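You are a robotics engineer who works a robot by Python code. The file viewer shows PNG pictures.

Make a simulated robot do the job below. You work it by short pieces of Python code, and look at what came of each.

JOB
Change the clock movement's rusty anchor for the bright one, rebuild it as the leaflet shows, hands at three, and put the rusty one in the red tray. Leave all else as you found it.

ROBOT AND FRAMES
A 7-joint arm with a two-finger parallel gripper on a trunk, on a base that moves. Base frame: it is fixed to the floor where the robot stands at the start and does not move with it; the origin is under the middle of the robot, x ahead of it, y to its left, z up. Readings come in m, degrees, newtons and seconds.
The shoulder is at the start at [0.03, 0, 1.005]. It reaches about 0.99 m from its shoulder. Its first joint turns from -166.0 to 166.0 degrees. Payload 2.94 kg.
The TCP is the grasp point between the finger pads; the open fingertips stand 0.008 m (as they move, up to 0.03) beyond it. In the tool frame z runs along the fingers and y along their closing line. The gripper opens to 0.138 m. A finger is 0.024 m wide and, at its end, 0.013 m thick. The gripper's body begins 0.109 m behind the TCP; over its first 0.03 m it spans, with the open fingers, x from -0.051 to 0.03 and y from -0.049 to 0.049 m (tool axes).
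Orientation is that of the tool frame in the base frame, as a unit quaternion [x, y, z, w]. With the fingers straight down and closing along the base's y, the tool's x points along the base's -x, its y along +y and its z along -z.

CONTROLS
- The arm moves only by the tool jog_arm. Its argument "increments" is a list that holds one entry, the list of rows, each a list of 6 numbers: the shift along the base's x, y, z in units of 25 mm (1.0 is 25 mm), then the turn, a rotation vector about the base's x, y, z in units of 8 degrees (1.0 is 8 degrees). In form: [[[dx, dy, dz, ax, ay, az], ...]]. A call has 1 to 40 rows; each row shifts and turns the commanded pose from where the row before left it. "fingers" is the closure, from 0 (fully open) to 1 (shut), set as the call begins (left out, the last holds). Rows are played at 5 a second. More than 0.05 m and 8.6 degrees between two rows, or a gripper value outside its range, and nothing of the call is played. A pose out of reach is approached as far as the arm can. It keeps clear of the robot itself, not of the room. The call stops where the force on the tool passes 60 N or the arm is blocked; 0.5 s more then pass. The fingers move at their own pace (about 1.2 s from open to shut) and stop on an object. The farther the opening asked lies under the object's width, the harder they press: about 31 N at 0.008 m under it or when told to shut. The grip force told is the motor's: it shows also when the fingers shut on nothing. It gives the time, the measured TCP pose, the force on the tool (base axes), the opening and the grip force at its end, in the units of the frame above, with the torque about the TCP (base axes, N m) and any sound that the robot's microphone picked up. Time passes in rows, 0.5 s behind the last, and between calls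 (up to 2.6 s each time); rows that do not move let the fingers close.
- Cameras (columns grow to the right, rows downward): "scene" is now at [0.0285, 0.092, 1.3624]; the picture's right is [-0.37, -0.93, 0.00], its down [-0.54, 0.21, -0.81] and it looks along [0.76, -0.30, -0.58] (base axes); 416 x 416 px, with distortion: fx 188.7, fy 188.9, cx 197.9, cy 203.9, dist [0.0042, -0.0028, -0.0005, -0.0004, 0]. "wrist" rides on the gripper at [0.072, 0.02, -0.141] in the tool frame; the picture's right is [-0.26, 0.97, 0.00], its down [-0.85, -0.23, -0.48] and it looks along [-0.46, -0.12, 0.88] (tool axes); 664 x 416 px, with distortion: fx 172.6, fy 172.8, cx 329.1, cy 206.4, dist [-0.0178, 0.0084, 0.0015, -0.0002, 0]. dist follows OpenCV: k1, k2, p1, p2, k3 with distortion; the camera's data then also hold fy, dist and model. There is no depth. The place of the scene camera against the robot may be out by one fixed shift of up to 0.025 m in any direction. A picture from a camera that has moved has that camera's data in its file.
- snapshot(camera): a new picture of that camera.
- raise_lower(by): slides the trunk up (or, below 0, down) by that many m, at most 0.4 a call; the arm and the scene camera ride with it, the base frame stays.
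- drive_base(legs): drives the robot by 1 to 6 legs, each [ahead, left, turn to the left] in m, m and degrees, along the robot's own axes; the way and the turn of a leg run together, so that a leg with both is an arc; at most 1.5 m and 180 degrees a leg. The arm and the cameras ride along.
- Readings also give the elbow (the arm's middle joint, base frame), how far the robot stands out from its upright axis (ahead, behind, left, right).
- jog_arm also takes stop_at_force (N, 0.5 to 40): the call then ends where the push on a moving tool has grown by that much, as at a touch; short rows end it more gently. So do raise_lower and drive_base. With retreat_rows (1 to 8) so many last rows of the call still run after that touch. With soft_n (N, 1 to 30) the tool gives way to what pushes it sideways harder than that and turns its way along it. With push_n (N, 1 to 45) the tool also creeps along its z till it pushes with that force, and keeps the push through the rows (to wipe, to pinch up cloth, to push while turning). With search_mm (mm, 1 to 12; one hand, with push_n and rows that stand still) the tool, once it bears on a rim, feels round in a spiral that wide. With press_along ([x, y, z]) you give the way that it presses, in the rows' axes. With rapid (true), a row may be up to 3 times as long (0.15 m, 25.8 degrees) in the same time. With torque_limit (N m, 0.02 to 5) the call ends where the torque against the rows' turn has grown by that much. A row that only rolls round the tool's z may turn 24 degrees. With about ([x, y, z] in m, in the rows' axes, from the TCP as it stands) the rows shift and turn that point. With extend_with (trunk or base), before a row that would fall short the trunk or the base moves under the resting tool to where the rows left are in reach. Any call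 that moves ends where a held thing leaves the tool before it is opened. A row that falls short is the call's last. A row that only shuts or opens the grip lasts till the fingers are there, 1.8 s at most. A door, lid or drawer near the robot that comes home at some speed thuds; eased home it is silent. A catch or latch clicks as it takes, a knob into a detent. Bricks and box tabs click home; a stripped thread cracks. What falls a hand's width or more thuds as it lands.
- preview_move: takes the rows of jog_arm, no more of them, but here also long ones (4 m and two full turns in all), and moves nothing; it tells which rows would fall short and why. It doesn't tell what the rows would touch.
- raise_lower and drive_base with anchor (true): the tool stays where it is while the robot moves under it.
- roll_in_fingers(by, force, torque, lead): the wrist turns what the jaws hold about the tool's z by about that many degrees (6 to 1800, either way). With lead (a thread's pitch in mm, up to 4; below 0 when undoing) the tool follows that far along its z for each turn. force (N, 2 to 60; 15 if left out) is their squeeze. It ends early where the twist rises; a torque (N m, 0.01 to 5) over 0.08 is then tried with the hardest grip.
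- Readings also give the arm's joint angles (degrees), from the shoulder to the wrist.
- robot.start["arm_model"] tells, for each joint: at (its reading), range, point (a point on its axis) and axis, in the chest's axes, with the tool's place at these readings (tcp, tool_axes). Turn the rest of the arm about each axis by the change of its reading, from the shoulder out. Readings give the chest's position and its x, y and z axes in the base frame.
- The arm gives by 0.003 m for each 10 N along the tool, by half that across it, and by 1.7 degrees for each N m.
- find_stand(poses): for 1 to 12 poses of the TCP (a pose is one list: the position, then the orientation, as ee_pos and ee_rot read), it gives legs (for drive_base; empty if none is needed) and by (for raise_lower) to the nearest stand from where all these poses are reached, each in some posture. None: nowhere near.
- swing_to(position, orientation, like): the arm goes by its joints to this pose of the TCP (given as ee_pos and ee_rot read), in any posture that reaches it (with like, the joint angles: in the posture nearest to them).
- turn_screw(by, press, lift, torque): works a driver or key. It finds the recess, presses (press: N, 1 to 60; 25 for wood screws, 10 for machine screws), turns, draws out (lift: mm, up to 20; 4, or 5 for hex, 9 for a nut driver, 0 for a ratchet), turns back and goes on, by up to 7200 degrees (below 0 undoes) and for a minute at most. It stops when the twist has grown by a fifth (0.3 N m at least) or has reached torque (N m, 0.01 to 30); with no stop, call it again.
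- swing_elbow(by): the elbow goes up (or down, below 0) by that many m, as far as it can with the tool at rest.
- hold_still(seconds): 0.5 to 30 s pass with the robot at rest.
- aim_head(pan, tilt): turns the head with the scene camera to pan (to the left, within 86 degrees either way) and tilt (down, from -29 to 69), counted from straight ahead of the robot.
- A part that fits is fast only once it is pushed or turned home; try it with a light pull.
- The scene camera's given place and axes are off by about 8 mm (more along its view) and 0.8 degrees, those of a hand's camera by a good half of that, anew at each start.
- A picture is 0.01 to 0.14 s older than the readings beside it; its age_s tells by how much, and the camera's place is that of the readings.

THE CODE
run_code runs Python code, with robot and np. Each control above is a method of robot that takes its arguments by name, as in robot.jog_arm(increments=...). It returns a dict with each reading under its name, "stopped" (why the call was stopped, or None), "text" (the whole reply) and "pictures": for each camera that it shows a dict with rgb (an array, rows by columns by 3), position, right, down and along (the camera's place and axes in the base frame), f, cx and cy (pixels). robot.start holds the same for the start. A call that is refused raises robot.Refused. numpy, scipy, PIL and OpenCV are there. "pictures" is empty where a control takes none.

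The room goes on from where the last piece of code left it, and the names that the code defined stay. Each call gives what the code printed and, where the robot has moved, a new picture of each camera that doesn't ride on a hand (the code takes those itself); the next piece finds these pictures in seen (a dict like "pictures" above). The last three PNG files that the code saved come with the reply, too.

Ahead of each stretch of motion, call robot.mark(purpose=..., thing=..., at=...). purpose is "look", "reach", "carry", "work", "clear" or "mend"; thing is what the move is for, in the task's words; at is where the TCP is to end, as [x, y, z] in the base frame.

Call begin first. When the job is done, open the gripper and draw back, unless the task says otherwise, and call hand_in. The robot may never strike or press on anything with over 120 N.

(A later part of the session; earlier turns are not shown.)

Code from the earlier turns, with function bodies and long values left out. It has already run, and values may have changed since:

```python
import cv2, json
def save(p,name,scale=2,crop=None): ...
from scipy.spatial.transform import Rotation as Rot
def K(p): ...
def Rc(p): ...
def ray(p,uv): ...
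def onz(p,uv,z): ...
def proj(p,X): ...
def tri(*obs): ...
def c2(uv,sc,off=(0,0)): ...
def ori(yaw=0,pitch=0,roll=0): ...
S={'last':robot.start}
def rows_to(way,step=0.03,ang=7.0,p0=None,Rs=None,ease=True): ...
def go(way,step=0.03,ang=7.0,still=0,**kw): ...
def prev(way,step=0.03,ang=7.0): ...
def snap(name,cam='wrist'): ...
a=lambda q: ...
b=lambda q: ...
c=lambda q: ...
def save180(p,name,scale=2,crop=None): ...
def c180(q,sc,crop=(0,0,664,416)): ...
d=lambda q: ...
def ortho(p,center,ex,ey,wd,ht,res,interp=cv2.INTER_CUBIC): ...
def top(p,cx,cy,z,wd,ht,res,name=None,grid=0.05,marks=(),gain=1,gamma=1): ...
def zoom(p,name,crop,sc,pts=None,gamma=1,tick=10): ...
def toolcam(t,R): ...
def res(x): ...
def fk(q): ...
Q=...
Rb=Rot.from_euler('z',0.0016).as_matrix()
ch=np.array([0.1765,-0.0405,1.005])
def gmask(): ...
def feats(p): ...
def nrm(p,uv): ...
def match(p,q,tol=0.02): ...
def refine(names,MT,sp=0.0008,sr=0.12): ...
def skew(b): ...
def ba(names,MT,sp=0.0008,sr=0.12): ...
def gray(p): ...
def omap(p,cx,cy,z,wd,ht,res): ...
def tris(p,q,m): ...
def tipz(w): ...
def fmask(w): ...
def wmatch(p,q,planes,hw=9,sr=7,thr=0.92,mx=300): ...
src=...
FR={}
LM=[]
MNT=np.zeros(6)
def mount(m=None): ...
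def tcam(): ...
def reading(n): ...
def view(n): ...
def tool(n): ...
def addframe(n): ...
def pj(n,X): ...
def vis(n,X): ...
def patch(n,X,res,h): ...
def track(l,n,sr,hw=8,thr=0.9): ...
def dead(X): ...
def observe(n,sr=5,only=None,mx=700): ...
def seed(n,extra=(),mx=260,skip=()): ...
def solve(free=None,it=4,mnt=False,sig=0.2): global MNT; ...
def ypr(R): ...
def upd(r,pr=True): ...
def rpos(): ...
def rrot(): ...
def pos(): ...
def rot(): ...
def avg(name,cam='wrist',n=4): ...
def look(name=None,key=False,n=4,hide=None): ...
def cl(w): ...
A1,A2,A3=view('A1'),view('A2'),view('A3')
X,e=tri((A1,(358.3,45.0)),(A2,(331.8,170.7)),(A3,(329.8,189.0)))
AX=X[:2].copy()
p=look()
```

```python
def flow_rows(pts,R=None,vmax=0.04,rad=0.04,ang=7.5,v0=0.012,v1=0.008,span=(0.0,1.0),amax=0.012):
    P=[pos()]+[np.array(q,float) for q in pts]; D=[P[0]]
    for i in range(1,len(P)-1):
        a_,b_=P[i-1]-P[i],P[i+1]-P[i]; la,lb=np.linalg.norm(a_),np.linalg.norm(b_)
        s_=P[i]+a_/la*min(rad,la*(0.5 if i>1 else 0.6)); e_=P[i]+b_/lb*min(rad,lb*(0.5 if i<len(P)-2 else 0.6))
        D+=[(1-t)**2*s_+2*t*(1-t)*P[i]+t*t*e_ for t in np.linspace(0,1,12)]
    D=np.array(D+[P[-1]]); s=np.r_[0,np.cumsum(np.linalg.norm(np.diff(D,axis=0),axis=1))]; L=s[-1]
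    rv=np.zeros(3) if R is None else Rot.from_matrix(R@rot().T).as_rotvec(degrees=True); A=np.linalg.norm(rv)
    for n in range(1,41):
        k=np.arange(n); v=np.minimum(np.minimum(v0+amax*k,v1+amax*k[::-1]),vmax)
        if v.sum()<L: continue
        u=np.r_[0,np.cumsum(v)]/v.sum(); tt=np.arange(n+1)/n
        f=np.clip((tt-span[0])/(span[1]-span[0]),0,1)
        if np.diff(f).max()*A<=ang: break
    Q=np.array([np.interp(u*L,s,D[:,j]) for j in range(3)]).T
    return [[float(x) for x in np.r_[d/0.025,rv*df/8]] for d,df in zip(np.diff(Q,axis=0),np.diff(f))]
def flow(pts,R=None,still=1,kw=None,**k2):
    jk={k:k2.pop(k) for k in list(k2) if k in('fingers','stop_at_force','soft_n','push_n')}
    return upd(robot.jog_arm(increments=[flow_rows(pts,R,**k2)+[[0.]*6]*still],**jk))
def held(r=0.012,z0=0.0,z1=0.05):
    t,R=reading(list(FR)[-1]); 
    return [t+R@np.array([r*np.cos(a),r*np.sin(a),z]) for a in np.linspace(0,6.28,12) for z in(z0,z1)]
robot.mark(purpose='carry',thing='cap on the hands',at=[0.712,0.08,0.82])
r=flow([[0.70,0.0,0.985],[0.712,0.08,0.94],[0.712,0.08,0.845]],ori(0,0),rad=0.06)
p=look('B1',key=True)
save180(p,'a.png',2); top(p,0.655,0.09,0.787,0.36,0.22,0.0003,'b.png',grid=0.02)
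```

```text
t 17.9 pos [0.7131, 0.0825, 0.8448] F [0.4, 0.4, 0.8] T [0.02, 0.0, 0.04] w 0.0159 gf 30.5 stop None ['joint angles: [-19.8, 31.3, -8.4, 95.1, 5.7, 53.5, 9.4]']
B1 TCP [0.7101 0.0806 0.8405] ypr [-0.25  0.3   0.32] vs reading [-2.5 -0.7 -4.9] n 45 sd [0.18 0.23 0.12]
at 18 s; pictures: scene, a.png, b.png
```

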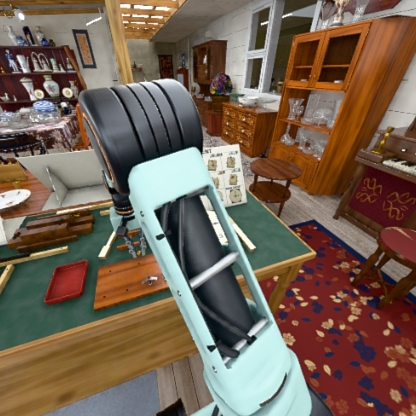

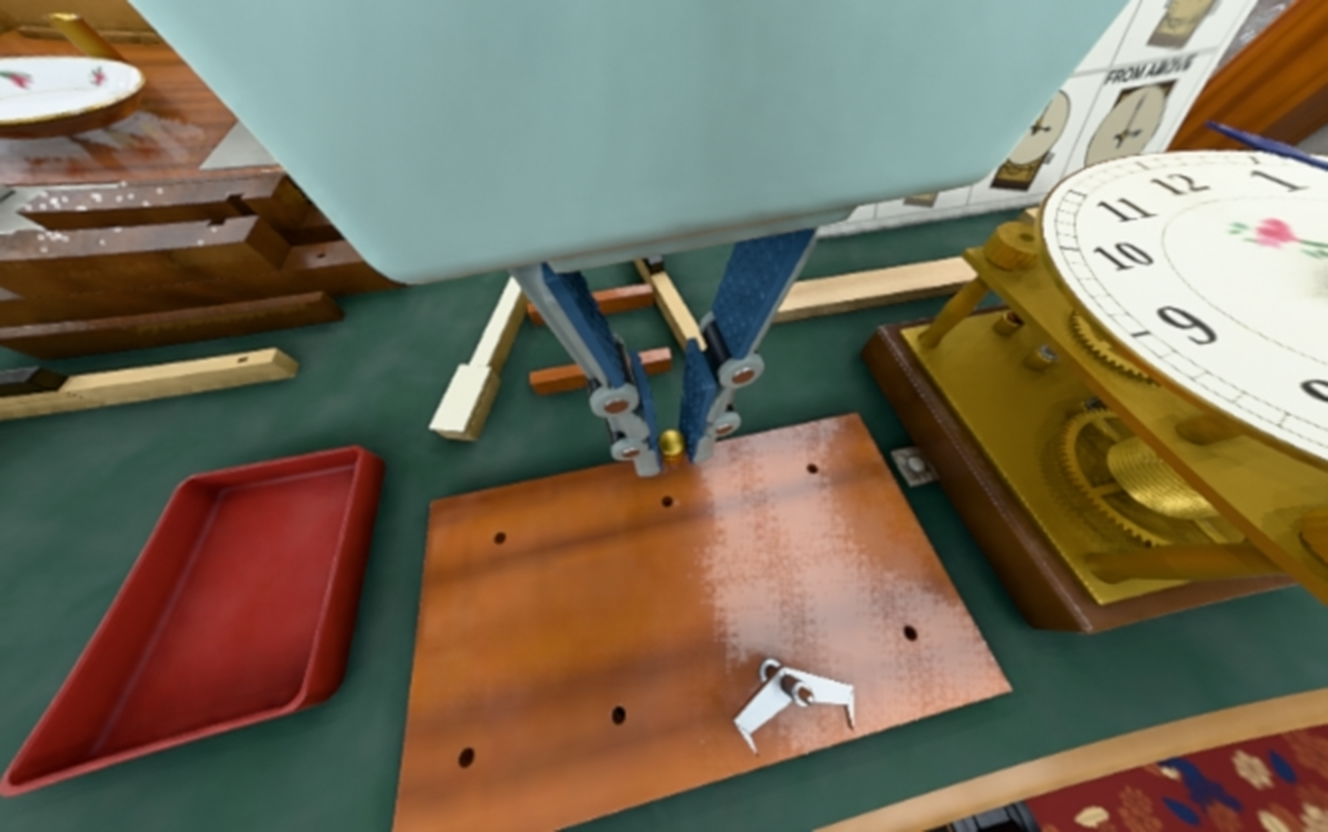

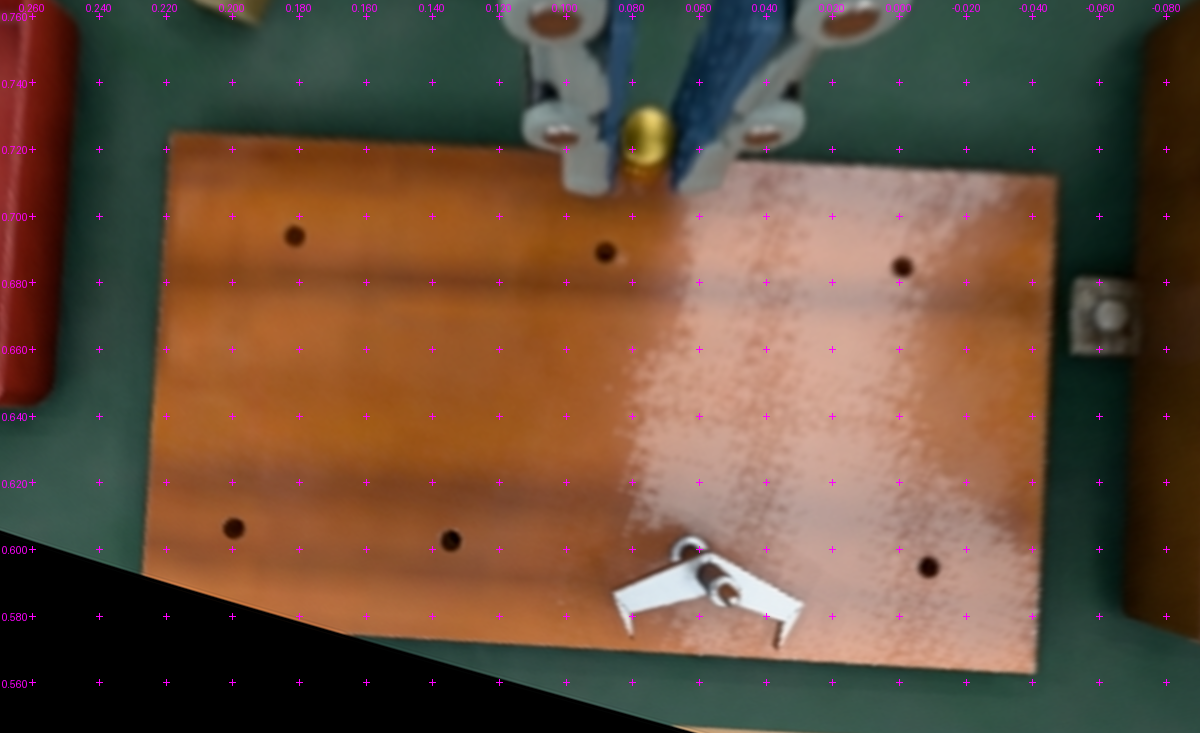

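```python
def refit(frames=None,sr=4,rounds=1):
    for k in range(rounds):
        for n in (frames or []): observe(n,sr,mx=1200)
        o=solve(it=5,mnt=True)
    print('refit',o[:2],'mount',np.round(MNT[:3]*1e3,2),np.round(np.degrees(MNT[3:]),2),'sd',np.round(o[2][-6:-3]*1e3,2))
    if 'est' in S: S['est']=tool(list(FR)[-1])
# the board's holes as firm landmarks
HO=[(0.694,0.1815),(0.689,0.088),(0.6847,-0.001),(0.606,0.1997),(0.6025,0.1345),(0.5947,-0.009)]
def blob(n,X,R=0.009):
    res=0.0003; P=patch(n,np.array(X,float),res,int(R/res)); h=int(R/res); g=np.arange(-h,h+1)*res
    Bm=cv2.GaussianBlur(P,(0,0),4); j,i=np.unravel_index(Bm.argmin(),Bm.shape)
    X1=np.array(X)+[g[i],g[j],0]; P=patch(n,X1,res,h); rr=np.hypot(g[None],g[:,None]); bg=np.median(P[(rr>0.006)&(rr<0.008)])
    w=np.clip(bg-P-0.25*(bg-P.min()),0,None)*(rr<0.006); return X1+[(w*g[None]).sum()/w.sum(),(w*g[:,None]).sum()/w.sum(),0]
HL=[]
for h in HO:
    ob={}
    for n in FR:
        X0=np.array([h[0],h[1],0.787])
        if vis(n,X0[None])[0] and not (n[0] in 'Af' and h[1]<0.02 and False):
            Y=blob(n,X0); c=(Y-FR[n]['t'])@FR[n]['R']; ob[n]=c/c[2]; print(h,n,np.round((Y-X0)*1e3,1)[:2],end=' | ')
    print()
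    HL.append(dict(ref='B1',X=X0,z0=0.787,obs=ob,off=True))
LM.extend(HL)
refit(list(FR),sr=7,rounds=2)
for n in FR: print(n,tool(n)[0],np.round((tool(n)[0]-FR[n]['t0'])*1e3,1),np.round(ypr(tool(n)[1]),2),np.round(ypr(FR[n]['R0']),2),sum(n in l['obs'] and len(l['obs'])>1 for l in LM))
print(np.array([l['X'] for l in HL]))
```

```text
(0.694, 0.1815) w0 [-3.9  1.1] | (0.694, 0.1815) A2 [-0.1 -2.5] | (0.694, 0.1815) A3 [-0.3 -3.1] | (0.694, 0.1815) A4 [-0.3 -3.4] | (0.694, 0.1815) A5 [-0.2 -3.3] | (0.694, 0.1815) f1 [-0.2 -3. ] | (0.694, 0.1815) B1 [0. 0.] | 
(0.689, 0.088) w0 [-2.3  0.1] | (0.689, 0.088) w1 [-0.4 -0.4] | (0.689, 0.088) A2 [-0.  -2.8] | (0.689, 0.088) A3 [-0.4 -3. ] | (0.689, 0.088) A4 [-0.3 -3.2] | (0.689, 0.088) A5 [-0.3 -3.3] | (0.689, 0.088) f1 [-0.2 -3. ] | (0.689, 0.088) B1 [0.  0.4] | 
(0.6847, -0.001) w0 [-1.6 -0.5] | (0.6847, -0.001) w1 [-0.9 -1.1] | (0.6847, -0.001) A1 [-8.6  9. ] | (0.6847, -0.001) A2 [-0.5 -2.8] | (0.6847, -0.001) A3 [-0.6 -3.2] | (0.6847, -0.001) A4 [-0.8 -3.2] | (0.6847, -0.001) A5 [-0.6 -3.3] | (0.6847, -0.001) f1 [-0.6 -3.2] | (0.6847, -0.001) B1 [-0.1  0.1] | 
(0.606, 0.1997) w0 [-2.9  1.2] | (0.606, 0.1997) w1 [-1.2  0.7] | (0.606, 0.1997) A2 [-0.4 -1.9] | (0.606, 0.1997) A3 [-0.5 -2.3] | (0.606, 0.1997) A4 [-0.6 -2.5] | (0.606, 0.1997) A5 [-0.6 -2.6] | (0.606, 0.1997) f1 [-0.5 -2.2] | (0.606, 0.1997) B1 [0.4 0. ] | 
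(0.6025, 0.1345) w0 [-2.6  0.7] | (0.6025, 0.1345) w1 [-0.9 -0. ] | (0.6025, 0.1345) A2 [-0.4 -1.8] | (0.6025, 0.1345) A3 [-0.5 -2.2] | (0.6025, 0.1345) A4 [-0.5 -2.3] | (0.6025, 0.1345) A5 [-0.6 -2.2] | (0.6025, 0.1345) f1 [-0.6 -1.9] | (0.6025, 0.1345) B1 [0.3 0.1] | 
(0.5947, -0.009) w0 [-1.3 -0.9] | (0.5947, -0.009) w1 [-0.7  0.1] | (0.5947, -0.009) A2 [-0.6 -1.5] | (0.5947, -0.009) A3 [-0.6 -1.6] | (0.5947, -0.009) A4 [-0.6 -1.6] | (0.5947, -0.009) A5 [-0.6 -1.7] | (0.5947, -0.009) f1 [-0.5 -1.6] | (0.5947, -0.009) B1 [0.1 0.3] | 
refit (0.07000230243828755, 3649) mount [-3.47  1.55 -0.83] [0.25 0.71 0.22] sd [0.38 0.34 0.52]
w0 [0.4241 0.0855 1.0749] [-0.1  1.1  2.1] [-0.08 -0.02 -0.04] [ 0.01 -0.05 -0.08] 341
w1 [0.6013 0.0444 1.073 ] [0.8 1.6 0.9] [-0.17 -0.01 -0.04] [-0.07 -0.08 -0.08] 455
A1 [ 0.7588 -0.2161  1.0284] [ 0.1  0.  -2.1] [-0.11 19.97 -0.04] [-0.27 19.91 -0.07] 211
A2 [ 0.6783 -0.1622  1.0053] [ 0.8 -0.1  0.8] [ 0.28  0.43 -0.17] [ 0.28  0.37 -0.08] 514
A3 [ 0.6677 -0.1571  0.973 ] [ 0.9 -0.7 -0.4] [-0.21 -0.18  0.06] [-0.21 -0.2   0.06] 510
A4 [ 0.6701 -0.1568  0.9548] [-0.4 -0.7 -0.7] [-0.2  -0.15  0.05] [-0.22 -0.11  0.08] 441
A5 [ 0.6693 -0.1561  0.956 ] [-0.3 -1.  -1.1] [ 0.31 -0.12  0.03] [ 0.28  0.01 -0.03] 435
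f1 [ 0.6685 -0.1565  0.9795] [-0.1 -0.6 -0.5] [ 0.3  -0.08  0.04] [ 0.27 -0.01  0.11] 497
B1 [0.7109 0.0815 0.8426] [-1.7  0.3 -2.8] [-0.28  0.38  0.31] [-0.3   0.43  0.32] 76
[[ 0.6968  0.1847  0.7832]
 [ 0.6913  0.0891  0.7837]
 [ 0.6863 -0.0015  0.7843]
 [ 0.6071  0.2029  0.7843]
 [ 0.6035  0.1363  0.7849]
 [ 0.5955 -0.0085  0.7856]]
at 18 s; pictures: none, as the robot has not moved
```

```python
import copy
def state(): return copy.deepcopy(FR),[(l['X'].copy(),dict(l['obs'])) for l in LM],MNT.copy()
def restore(s):
    global MNT
    FR.clear(); FR.update(copy.deepcopy(s[0])); MNT=s[2].copy()
    for l,(X,o) in zip(LM,s[1]): l['X']=X.copy(); l['obs']=dict(o)
def cost():
    c=0
    for l in LM:
        if len(l['obs'])>1:
            for n,o in l['obs'].items():
                q=(l['X']-FR[n]['t'])@FR[n]['R']; e=((q[:2]/q[2]-o[:2])**2).sum()*(172.6/0.2)**2; c+=3*np.log1p(e/3)
    pr=sum((((tool(n)[0]-FR[n]['t0'])/0.0007)**2).sum()+((Rot.from_matrix(tool(n)[1]@FR[n]['R0'].T).as_rotvec(degrees=True)/0.11)**2).sum() for n in FR)
    return round(c,1),round(pr,1)
s0=state(); print(cost())
for a0,a1,b0,b1 in [(0,0,0,0),(0.005,0,0,0),(-0.005,0,0,0),(0,0.002,0,0),(0,-0.002,0,0),(0,0,0.003,0),(0,0,-0.003,0),(0,0,0,0.003),(0,0,0,-0.003)]:
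    restore(s0)
    for l in LM:
        for n,o in l['obs'].items(): l['obs'][n]=np.r_[o[:2]*(1+a0+a1*(o[:2]**2).sum())+[b0,b1],1]
    solve(it=6,mnt=True); print((a0,a1,b0,b1),cost(),np.round([(tool(n)[0]-FR[n]['t0'])[2]*1e3 for n in ['w0','A1','B1']],1),np.round([l['X'][2] for l in HL],4))
restore(s0)
for sg in (0.5,1.0):
    solve(it=6,mnt=True,sig=sg); print(sg,cost(),np.round([(tool(n)[0]-FR[n]['t0'])[2]*1e3 for n in ['w0','A1','B1']],1),np.round([l['X'][2] for l in HL],4),MNT[:3]*1e3,np.degrees(MNT[3:]))
restore(s0)
```

```text
(np.float64(2264.3), np.float64(72.7))
(0, 0, 0, 0) (np.float64(2142.4), np.float64(65.9)) [ 1.7 -1.8 -2.9] [0.7827 0.7834 0.7841 0.7837 0.7844 0.7853]
(0.005, 0, 0, 0) (np.float64(2132.1), np.float64(69.5)) [ 1.4 -1.4 -2.8] [0.7831 0.7837 0.7844 0.784  0.7847 0.7855]
(-0.005, 0, 0, 0) (np.float64(2063.6), np.float64(68.4)) [ 1.9 -2.2 -3.1] [0.7824 0.7831 0.7838 0.7834 0.7841 0.785 ]
(0, 0.002, 0, 0) (np.float64(2156.9), np.float64(72.8)) [ 1.7 -1.9 -2.7] [0.783  0.7831 0.7837 0.7843 0.7845 0.7849]
(0, -0.002, 0, 0) (np.float64(2053.9), np.float64(65.6)) [ 1.6 -1.7 -3.1] [0.7825 0.7837 0.7846 0.783  0.7843 0.7856]
(0, 0, 0.003, 0) (np.float64(2106.6), np.float64(65.3)) [ 1.7 -2.  -3. ] [0.7826 0.7833 0.784  0.7835 0.7843 0.7852]
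(0, 0, -0.003, 0) (np.float64(2142.5), np.float64(68.0)) [ 1.6 -1.6 -2.8] [0.7829 0.7835 0.7842 0.7838 0.7845 0.7853]
(0, 0, 0, 0.003) (np.float64(2079.1), np.float64(68.1)) [ 1.6 -2.2 -2.8] [0.783  0.7837 0.7844 0.784  0.7847 0.7855]
(0, 0, 0, -0.003) (np.float64(2135.4), np.float64(66.5)) [ 1.7 -1.4 -3.1] [0.7824 0.7831 0.7839 0.7834 0.7841 0.785 ]
0.5 (np.float64(2464.1), np.float64(55.3)) [ 1.  -1.3 -2.7] [0.7831 0.7839 0.7847 0.7841 0.7848 0.7858] [-2.9171  1.8586 -0.8688] [0.3468 0.5303 0.2126]
1.0 (np.float64(2903.6), np.float64(44.5)) [ 0.6 -0.9 -2.3] [0.7836 0.7845 0.7854 0.7846 0.7854 0.7864] [-2.6422  1.899  -1.1683] [0.3456 0.4719 0.2224]
at 18 s; pictures: none, as the robot has not moved
```

```python
src=src.replace("-f['t0'])/0.0007","-f['t0'])/0.0012").replace("sig=0.2)","sig=0.3)")
a_=src.index('def solve'); exec(src[a_:]); refit()
def down(d,f=3,step=0.002,dxy=(0,0),**kw):
    n=int(np.ceil(abs(d)/step-1e-6)); rows=[[0,0,-d/n/0.025,0,0,0] for i in range(n)]
    rows[0][0]=dxy[0]/0.025; rows[0][1]=dxy[1]/0.025
    return upd(robot.jog_arm(increments=[[[float(x) for x in r] for r in rows]],stop_at_force=f,**kw))
robot.mark(purpose='carry',thing='cap on the hands',at=[0.700,0.035,0.818])
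r=flow([[0.700,0.035,0.838],[0.700,0.035,0.825]],ori(0,0),rad=0.015,still=0)
r=down(0.016,f=2.5)
p=look('B2',key=True)
zoom(p,'a.png',(290,150,370,230),14,tick=5)
```

```text
refit (0.06903189672829381, 3480) mount [-3.89  1.89 -1.98] [0.32 0.95 0.25] sd [0.45 0.4  0.58]
t 19.1 pos [0.701, 0.0338, 0.8293] F [0.0, -0.4, 0.3] T [0.0, -0.02, 0.0] w 0.0159 gf 30.7 stop None ['joint angles: [-15.7, 30.5, -8.8, 99.6, 5.5, 50.7, 4.2]']
t 20.7 pos [0.7012, 0.0348, 0.8218] F [-0.8, 0.0, 0.1] T [0.05, 0.01, -0.01] w 0.0159 gf 30.7 stop stopped in row 5: the force on the tool changed by as much as was asked; the commanded pose now lies on the row's line, as far along as the tool got ['joint angles: [-15.5, 31.1, -8.7, 99.8, 5.6, 49.9, 4.1]', "stopped in row 5: the force on the tool changed by as much as was asked; the commanded pose now lies on the row's line, as far along as the tool got"]
B2 TCP [0.6986 0.0348 0.8186] ypr [ 0.25 -0.38 -0.22] vs reading [-2.9  0.4 -4.2] n 85 sd [0.11 0.14 0.05]
at 21 s; pictures: scene, a.png
```

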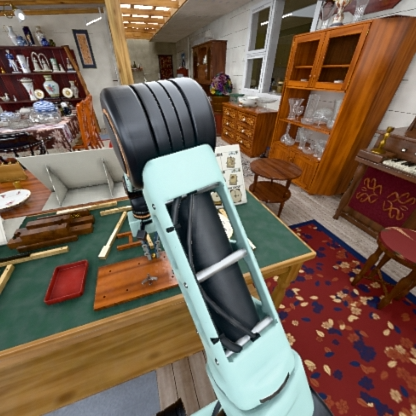

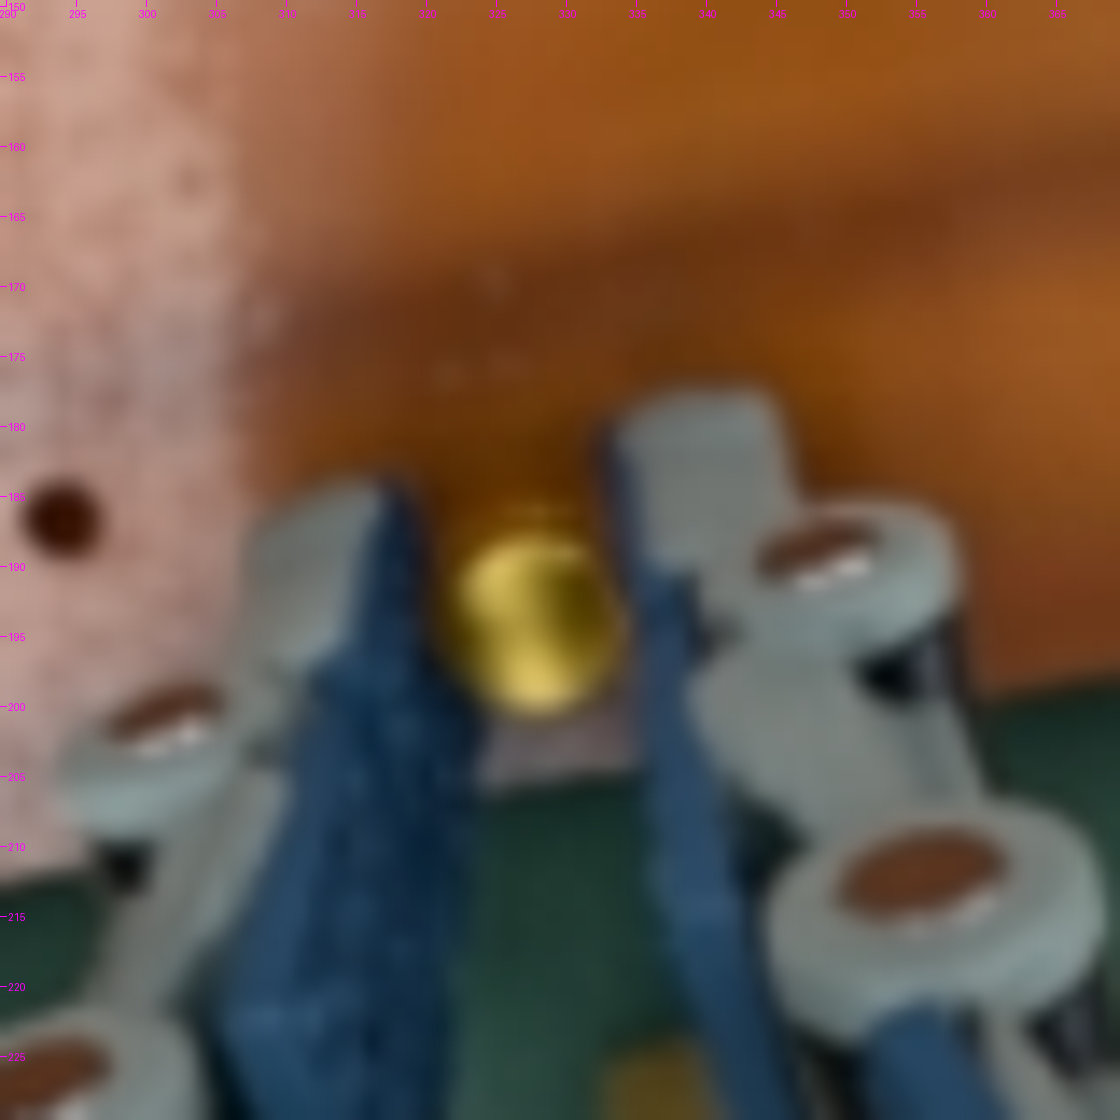

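```python
Q.update({'A3':[1.7, 17.3, -15.3, 94.4, 4.8, 69.1, -17.9],'A5':[1.7, 18.2, -15.0, 96.0, 5.0, 66.6, -18.4],'B1':[-19.8, 31.3, -8.4, 95.1, 5.7, 53.5, 9.4],'B2':[-15.5, 31.1, -8.7, 99.8, 5.6, 49.9, 4.1]})
for n in ['w1','A1','A2','A3','A5','B1','B2']:
    f,Rf=fk(Q[n]); f=Rb@f+ch; print(n,'fk-read',np.round((f-FR[n]['t0'])*1e3,1),'map-read',np.round((tool(n)[0]-FR[n]['t0'])*1e3,1))
print(S['last']['text'])
PK={'cap':'B2'}; GR={'cap':'A5'}
def grip(w,n=2): return upd(robot.jog_arm(increments=[[[0.]*6]*n],fingers=cl(w)))
robot.mark(purpose='clear',thing='cap on the hands',at=[0.70,0.035,0.86])
p0=pos()
rows=[[0.]*6]*2+flow_rows([[p0[0],p0[1],0.87]],ori(0,0),v0=0.008,v1=0.03)
upd(robot.jog_arm(increments=[rows],fingers=cl(0.034)))
p=look('B3',key=True); top(p,0.70,0.035,0.795,0.12,0.12,0.00015,'b.png',grid=0.01)
```

```text
w1 fk-read [-0.1  1.8  0.9] map-read [1.  2.3 1.1]
A1 fk-read [ 0.6  4.2 -0. ] map-read [ 0.8 -0.6 -2.6]
A2 fk-read [0.1 3.1 1.1] map-read [ 1.  -0.4  0.5]
A3 fk-read [ 0.4  1.3 -0.5] map-read [ 0.8 -1.1 -0.8]
A5 fk-read [-1.1  1.7 -1. ] map-read [-0.4 -1.4 -1.6]
B1 fk-read [-0.8  2.  -0.6] map-read [-1.9  0.9 -4.3]
B2 fk-read [-0.9  1.9 -0.2] map-read [-2.9  0.4 -4.2]
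time: 20.7
ee_pos: [0.7012, 0.0348, 0.8218]
ee_rot: [-0.003, 1.0, -0.002, -0.003]
contact_force: [-0.8, 0.0, 0.1]
torque: [0.05, 0.01, -0.01]
grip_width: 0.0159
finger_force: 30.7
joint angles: [-15.5, 31.1, -8.7, 99.8, 5.6, 49.9, 4.1]
elbow: [0.4156, 0.0103, 1.2959]
joints allow a turn about the tool's z of: [210.0, -230.0]
trunk travel left (down, up): [-0.225, 0.229]
robot x, y, heading: [0.175, -0.0385, 0.0]
stands out: [0.576, 0.283, 0.283, 0.283]
chest position: [0.177, -0.0397, 1.0054]
chest axes: [[1.0, -0.0016, 0.0], [0.0016, 1.0, 0.0], [0.0, 0.0, 1.0]]
head pan, tilt: [-21.6, 35.4]
stopped in row 5: the force on the tool changed by as much as was asked; the commanded pose now lies on the row's line, as far along as the tool got
t 22.4 pos [0.7008, 0.035, 0.8763] F [0.3, 0.4, -0.1] T [0.02, 0.04, 0.0] w 0.034 gf 0.1 stop None ['joint angles: [-16.0, 26.3, -9.2, 97.5, 4.7, 56.4, 5.3]']
B3 TCP [0.6987 0.0358 0.873 ] ypr [-0.28  0.05 -0.09] vs reading [-2.5  1.2 -3.6] n 167 sd [0.08 0.12 0.07]
at 22 s; pictures: scene, b.png
```

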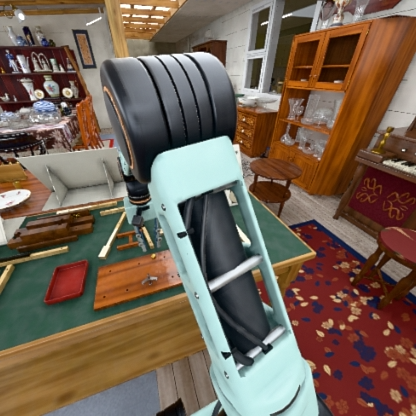

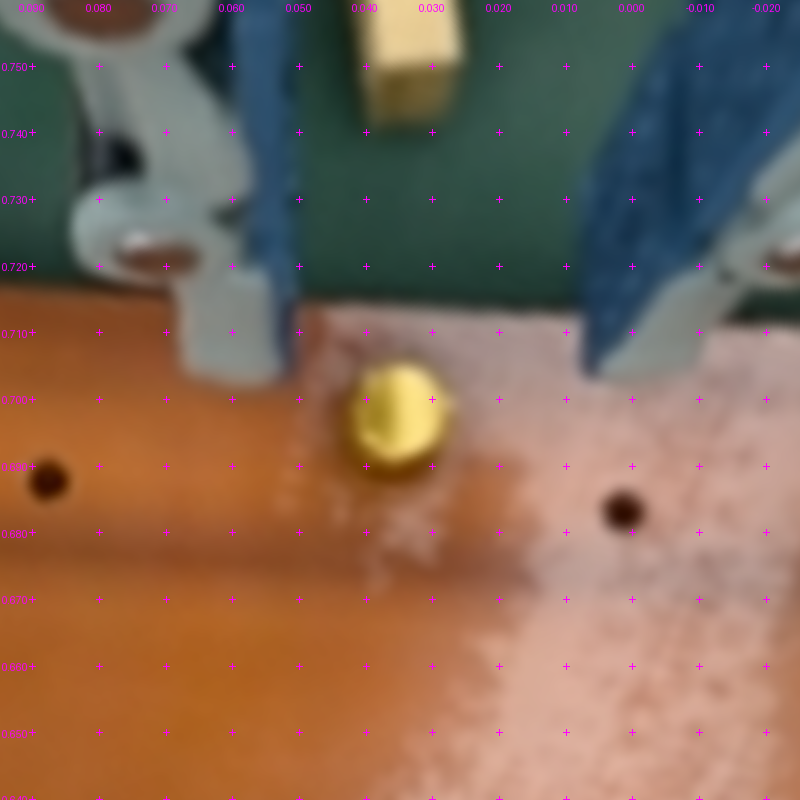

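```python
def off(p,R=None):
    R=rot() if R is None else R
    T=[tool(n) for n in FR]; D=np.array([t[0]-FR[n]['t0'] for t,n in zip(T,FR)])
    d=np.array([np.linalg.norm(t[0]-p)+0.04*np.linalg.norm(t[1]-R) for t in T]); w=1/(0.03**2+d*d)**2
    return w@D/w.sum()
def flow(pts,R=None,still=1,pre=0,**k2):
    jk={k:k2.pop(k) for k in list(k2) if k in('fingers','stop_at_force','soft_n','push_n')}
    o0=off(pos()) if 'est' in S else 0
    pts=[np.array(q,float)-(off(np.array(q,float),R if i==len(pts)-1 or np.linalg.norm(np.array(q)-pos())>0.1 else None)-o0) for i,q in enumerate(pts)]
    return upd(robot.jog_arm(increments=[[[0.]*6]*pre+flow_rows(pts,R,**k2)+[[0.]*6]*still],**jk))
refit(['B1','B2','B3'])
A1,A2,A3=view('A1'),view('A2'),view('A3')
X,e=tri((A1,(358.3,45.0)),(A2,(331.8,170.7)),(A3,(329.8,189.0))); print('cap',X,e)
for n,u,v,w_ in [('htail',(376.3,28.5),(347.3,157.4),(348,172.8)),('mtail',(356.6,3.3),(331.2,147.3),(329,162.8))]: print(n,tri((A1,u),(A2,v),(A3,w_)))
Xs=np.array([l['X'] for l in LM if len(l['obs'])>3]); d_=Xs[(np.hypot(Xs[:,0]-0.669,Xs[:,1]+0.157)<0.09)&(Xs[:,2]>0.85)]; print('dial',np.percentile(d_[:,2],[10,25,50,75,90]))
print(tool('A5'))
AX=tool('A5')[0][:2].copy()
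robot.mark(purpose='reach',thing='minute hand',at=[0.669,-0.157,0.945])
r=flow([[0.695,0.02,0.985],[AX[0],AX[1],0.99],[AX[0],AX[1],0.950]],ori(0,0),rad=0.05,still=1)
p=look('M1')
zoom(p,'a.png',(290,150,370,230),14,tick=5)
```

```text
refit (0.07078756721987652, 3988) mount [-3.82  2.05 -1.11] [0.35 0.82 0.35] sd [0.43 0.37 0.56]
cap [ 0.6707 -0.1567  0.9323] [0.2, 0.3, 0.1]
htail (array([ 0.6668, -0.1325,  0.9028]), [0.0, 0.5, 0.5])
mtail (array([ 0.6462, -0.1509,  0.9122]), [0.1, 0.1, 0.1])
dial [0.8949 0.8953 0.8959 0.8964 0.8978]
(array([ 0.6696, -0.1567,  0.9561]), array([[-1.    , -0.0054, -0.0019],
       [-0.0054,  1.    ,  0.0005],
       [ 0.0019,  0.0005, -1.    ]]))
t 25.6 pos [0.671, -0.1536, 0.9483] F [0.0, 0.0, -0.2] T [0.0, 0.03, 0.05] w 0.034 gf 0.0 stop None ['joint angles: [1.6, 18.6, -15.1, 96.7, 5.4, 65.1, -18.6]']
M1 TCP [ 0.6708 -0.1566  0.948 ] ypr [0.24 0.33 0.02] vs reading [-0.5 -2.6 -1. ] n 410 sd [0.05 0.05 0.04]
at 26 s; pictures: scene, a.png
```

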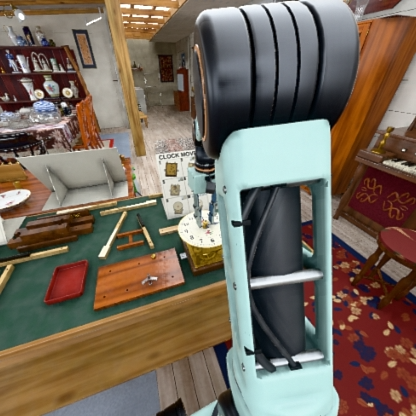

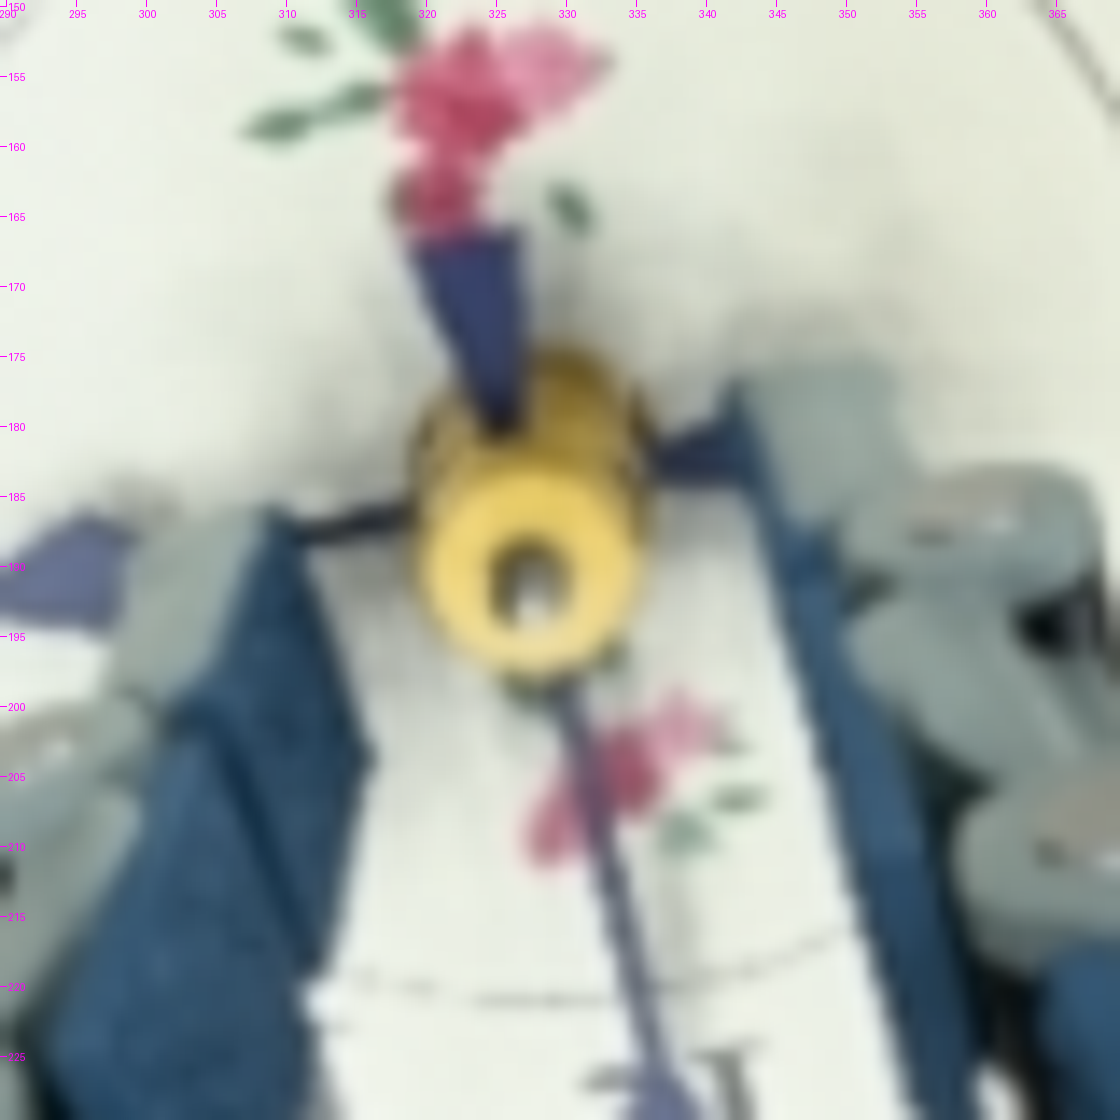

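```python
for z in (0.918,0.920,0.922,0.924): print(z,onz(p,(327.5,190.8),z))
print(tri((p,(327.5,190.8)),(view('f1'),(328.4,181.3))))
r=go([([0.6702,-0.1568,0.9447],ori(0,0))],still=0)
r=grip(0.004,4)
p=look('M2')
zoom(p,'a.png',(290,150,370,230),14,tick=5)
```

```text
0.918 [ 0.6708 -0.1574  0.918 ]
0.92 [ 0.67   -0.1571  0.92  ]
0.922 [ 0.6692 -0.1569  0.922 ]
0.924 [ 0.6684 -0.1566  0.924 ]
(array([ 0.6622, -0.1549,  0.9391]), [0.3, 0.3])
t 26.3 pos [0.6698, -0.1546, 0.9453] F [0.6, -0.4, -0.1] T [0.01, 0.03, 0.01] w 0.034 gf 0.0 stop None ['joint angles: [1.7, 19.1, -15.2, 96.7, 5.6, 65.1, -18.3]']
t 27.6 pos [0.6698, -0.1546, 0.9451] F [1.1, 0.4, 0.1] T [0.02, 0.01, 0.0] w 0.018 gf 30.7 stop None ['mean force: [0.09, 0.1, -0.06]', 'joint angles: [1.7, 19.1, -15.1, 96.7, 5.6, 65.1, -18.3]']
M2 TCP [ 0.67   -0.1569  0.9443] ypr [-0.28 -0.17  0.21] vs reading [ 0.  -2.3 -1.4] n 418 sd [0.05 0.05 0.04]
at 28 s; pictures: scene, a.png
```

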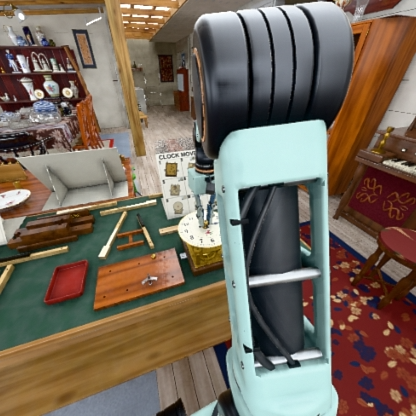

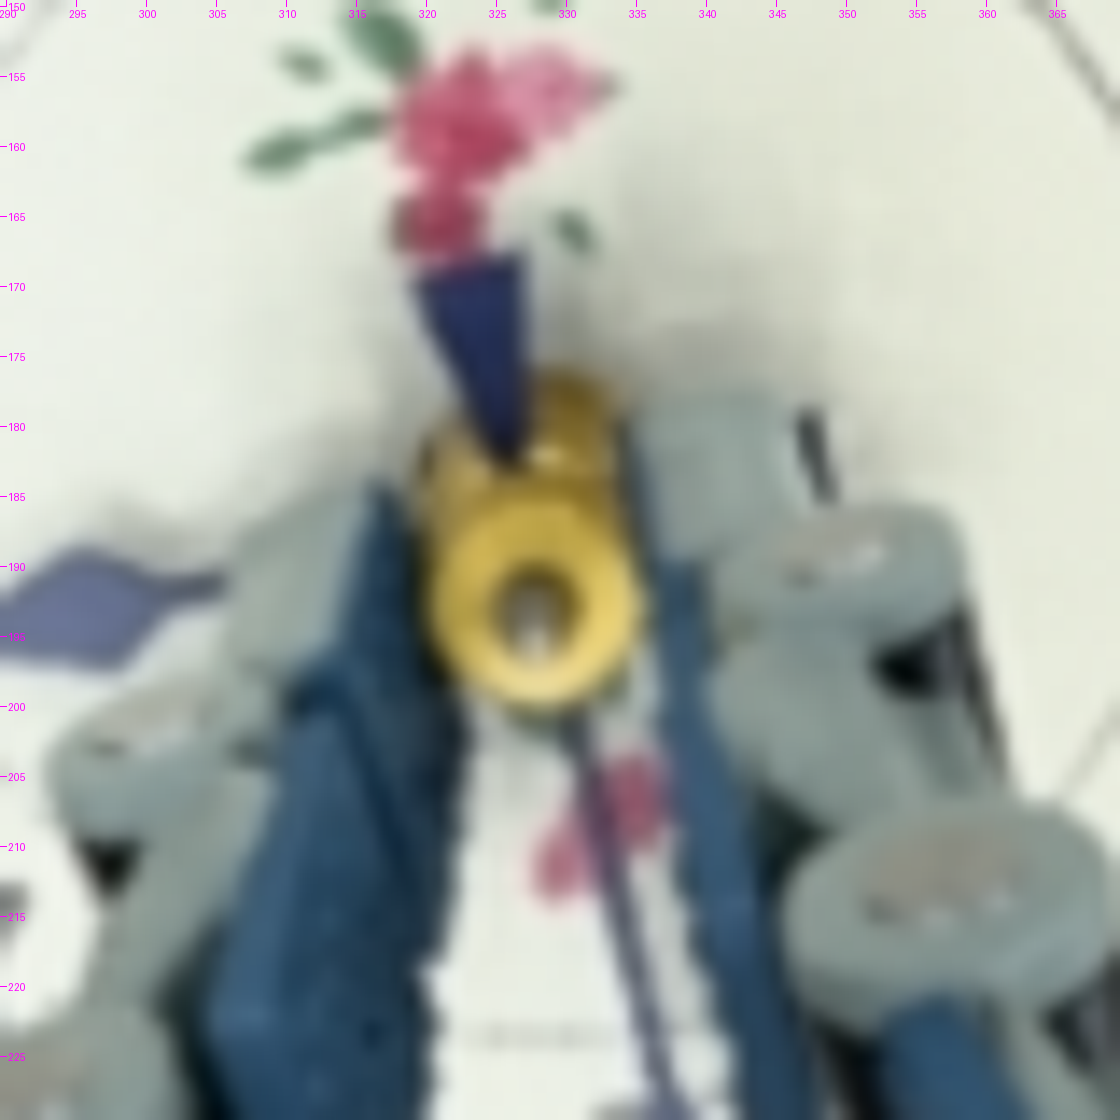

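```python
GR['min']='M2'
def pull(d=0.03,f=12):
    n=int(round((d-0.008)/0.005))
    return upd(robot.jog_arm(increments=[[[0,0,0.08,0,0,0]]*2+[[0,0,0.16,0,0,0]]+[[0,0,0.2,0,0,0]]*n],stop_at_force=f))
robot.mark(purpose='work',thing='minute hand',at=[0.670,-0.157,0.972])
r=pull(0.028)
p=look('M3')
zoom(p,'a.png',(280,140,380,260),10,tick=5)
```

```text
t 29.5 pos [0.6689, -0.1555, 0.9718] F [0.4, 0.1, -0.9] T [0.01, 0.0, 0.0] w 0.018 gf 30.8 stop None ['joint angles: [1.6, 17.5, -15.2, 94.2, 5.0, 69.1, -17.8]']
M3 TCP [ 0.6692 -0.1561  0.9721] ypr [-0.28 -0.16  0.21] vs reading [ 0.4 -0.2 -0.4] n 457 sd [0.05 0.05 0.05]
at 30 s; pictures: scene, a.png
```

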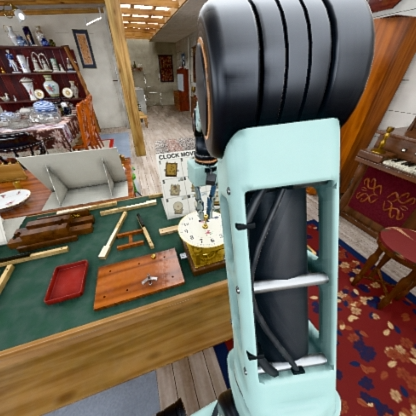

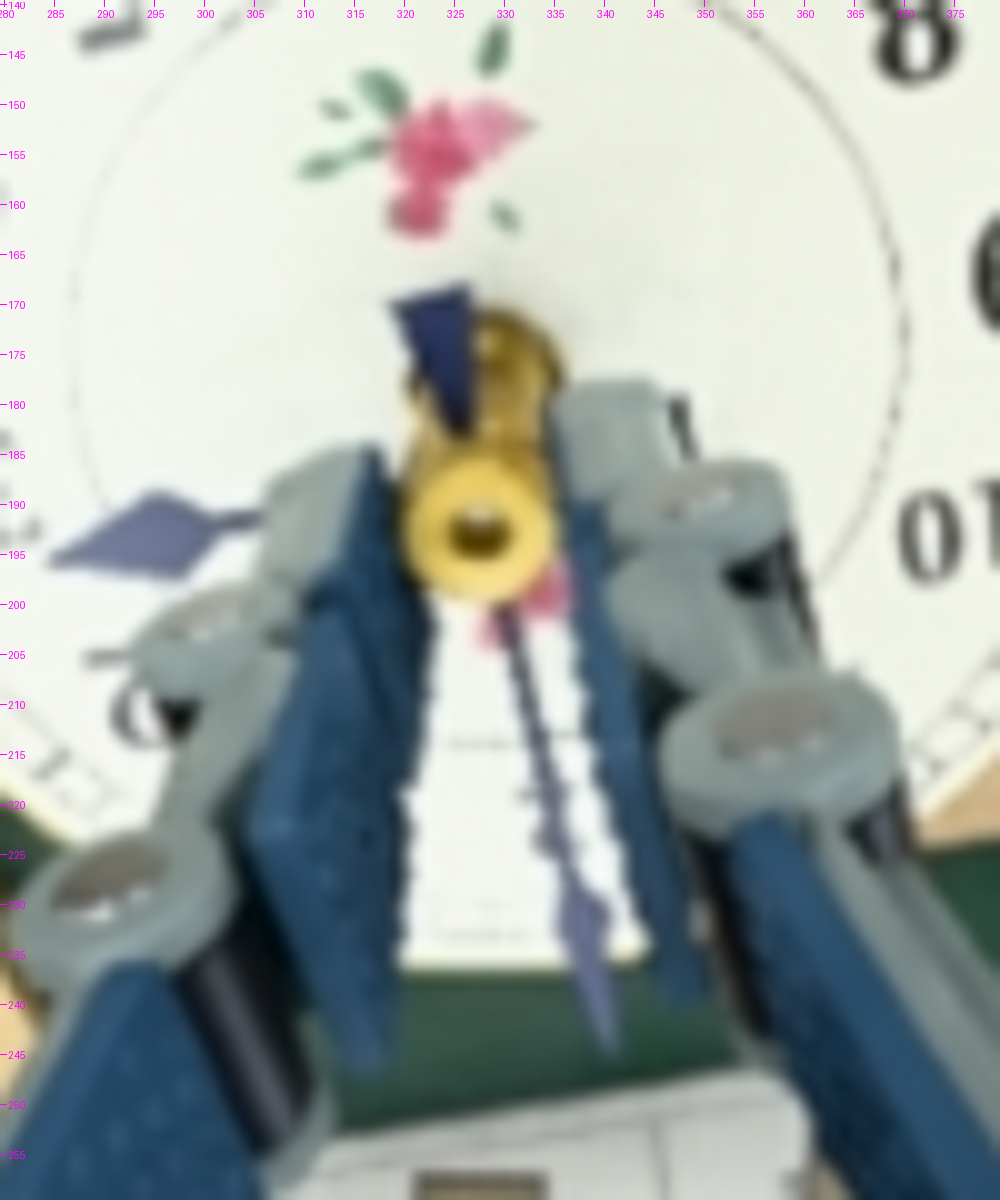

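```python
robot.mark(purpose='carry',thing='hour and minute hands',at=[0.636,0.010,0.828])
r=flow([[0.66,-0.10,0.98],[0.636,0.05,0.975],[0.636,0.02,0.88],[0.636,0.010,0.842]],ori(0,0),rad=0.05,vmax=0.03,amax=0.008,v0=0.008,still=0)
p=look('M4',key=False)
save180(p,'a.png',2); zoom(p,'b.png',(280,140,380,260),10,tick=5)
```

```text
t 32.7 pos [0.6383, 0.0094, 0.8441] F [-0.1, -0.3, 0.3] T [-0.02, 0.07, -0.02] w 0.018 gf 30.7 stop None ['joint angles: [-12.3, 20.2, -6.7, 113.0, 3.3, 47.0, 3.5]']
M4 TCP [0.6358 0.009  0.8429] ypr [ 0.2  -0.13  0.1 ] vs reading [-2.8 -0.5 -1.6] n 272 sd [0.09 0.08 0.04]
at 33 s; pictures: scene, a.png, b.png
```

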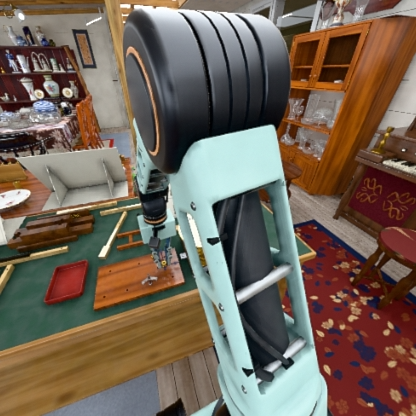

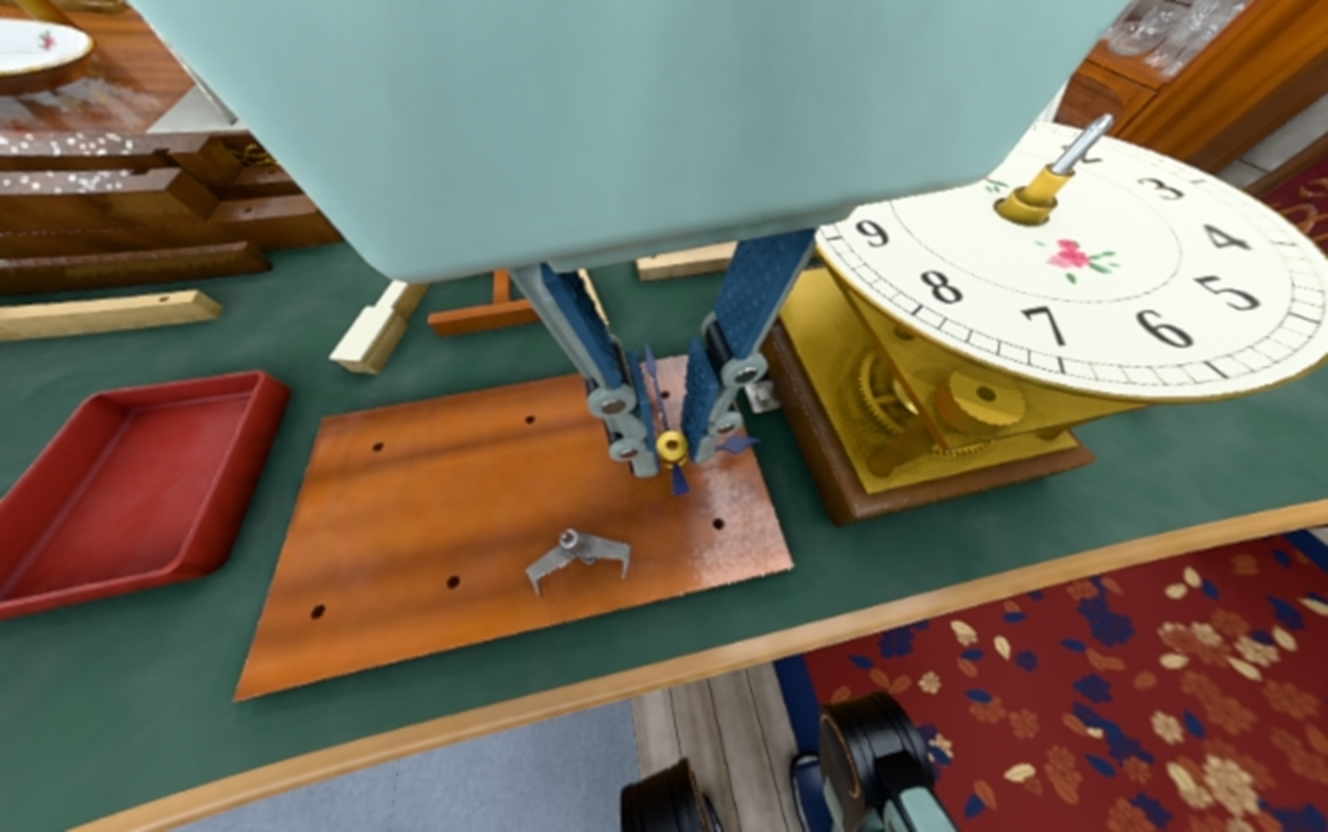

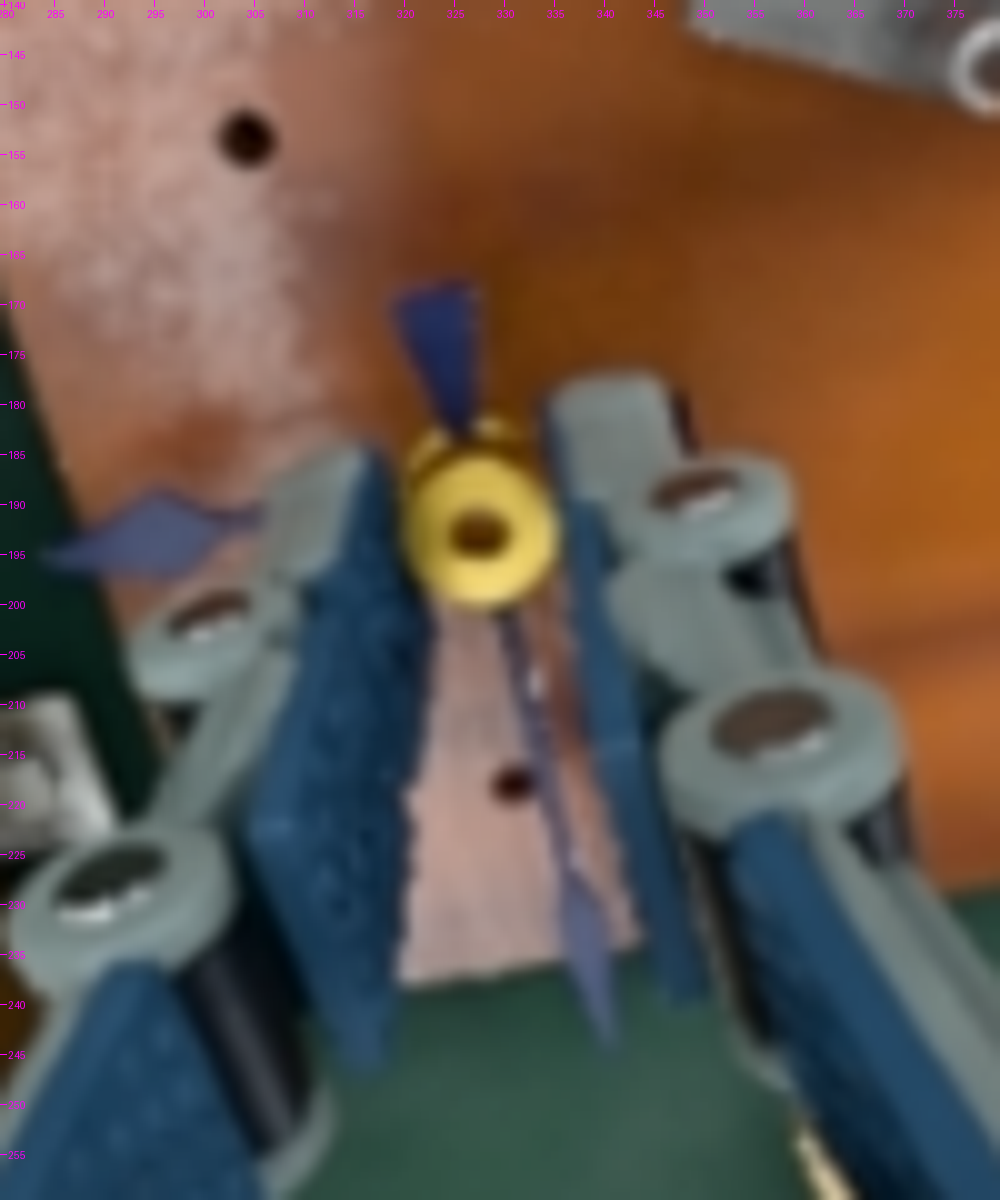

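```python
r=down(0.022,f=2.5)
p=look('M5',key=True)
zoom(p,'b.png',(280,140,380,260),10,tick=5); save180(p,'a.png',5,(0,130,300,400))
```

```text
t 35.3 pos [0.6384, 0.0078, 0.8274] F [0.2, 0.4, -0.2] T [-0.02, 0.01, 0.02] w 0.018 gf 30.4 stop stopped in row 10: the force on the tool changed by as much as was asked; the commanded pose now lies on the row's line, as far along as the tool got ['joint angles: [-12.2, 21.8, -6.5, 113.9, 3.5, 44.5, 3.3]', "stopped in row 10: the force on the tool changed by as much as was asked; the commanded pose now lies on the row's line, as far along as the tool got"]
M5 TCP [0.6353 0.0082 0.8263] ypr [ 0.21 -0.11  0.04] vs reading [-2.3 -0.5 -2.7] n 262 sd [0.04 0.07 0.03]
at 35 s; pictures: scene, b.png, a.png
```

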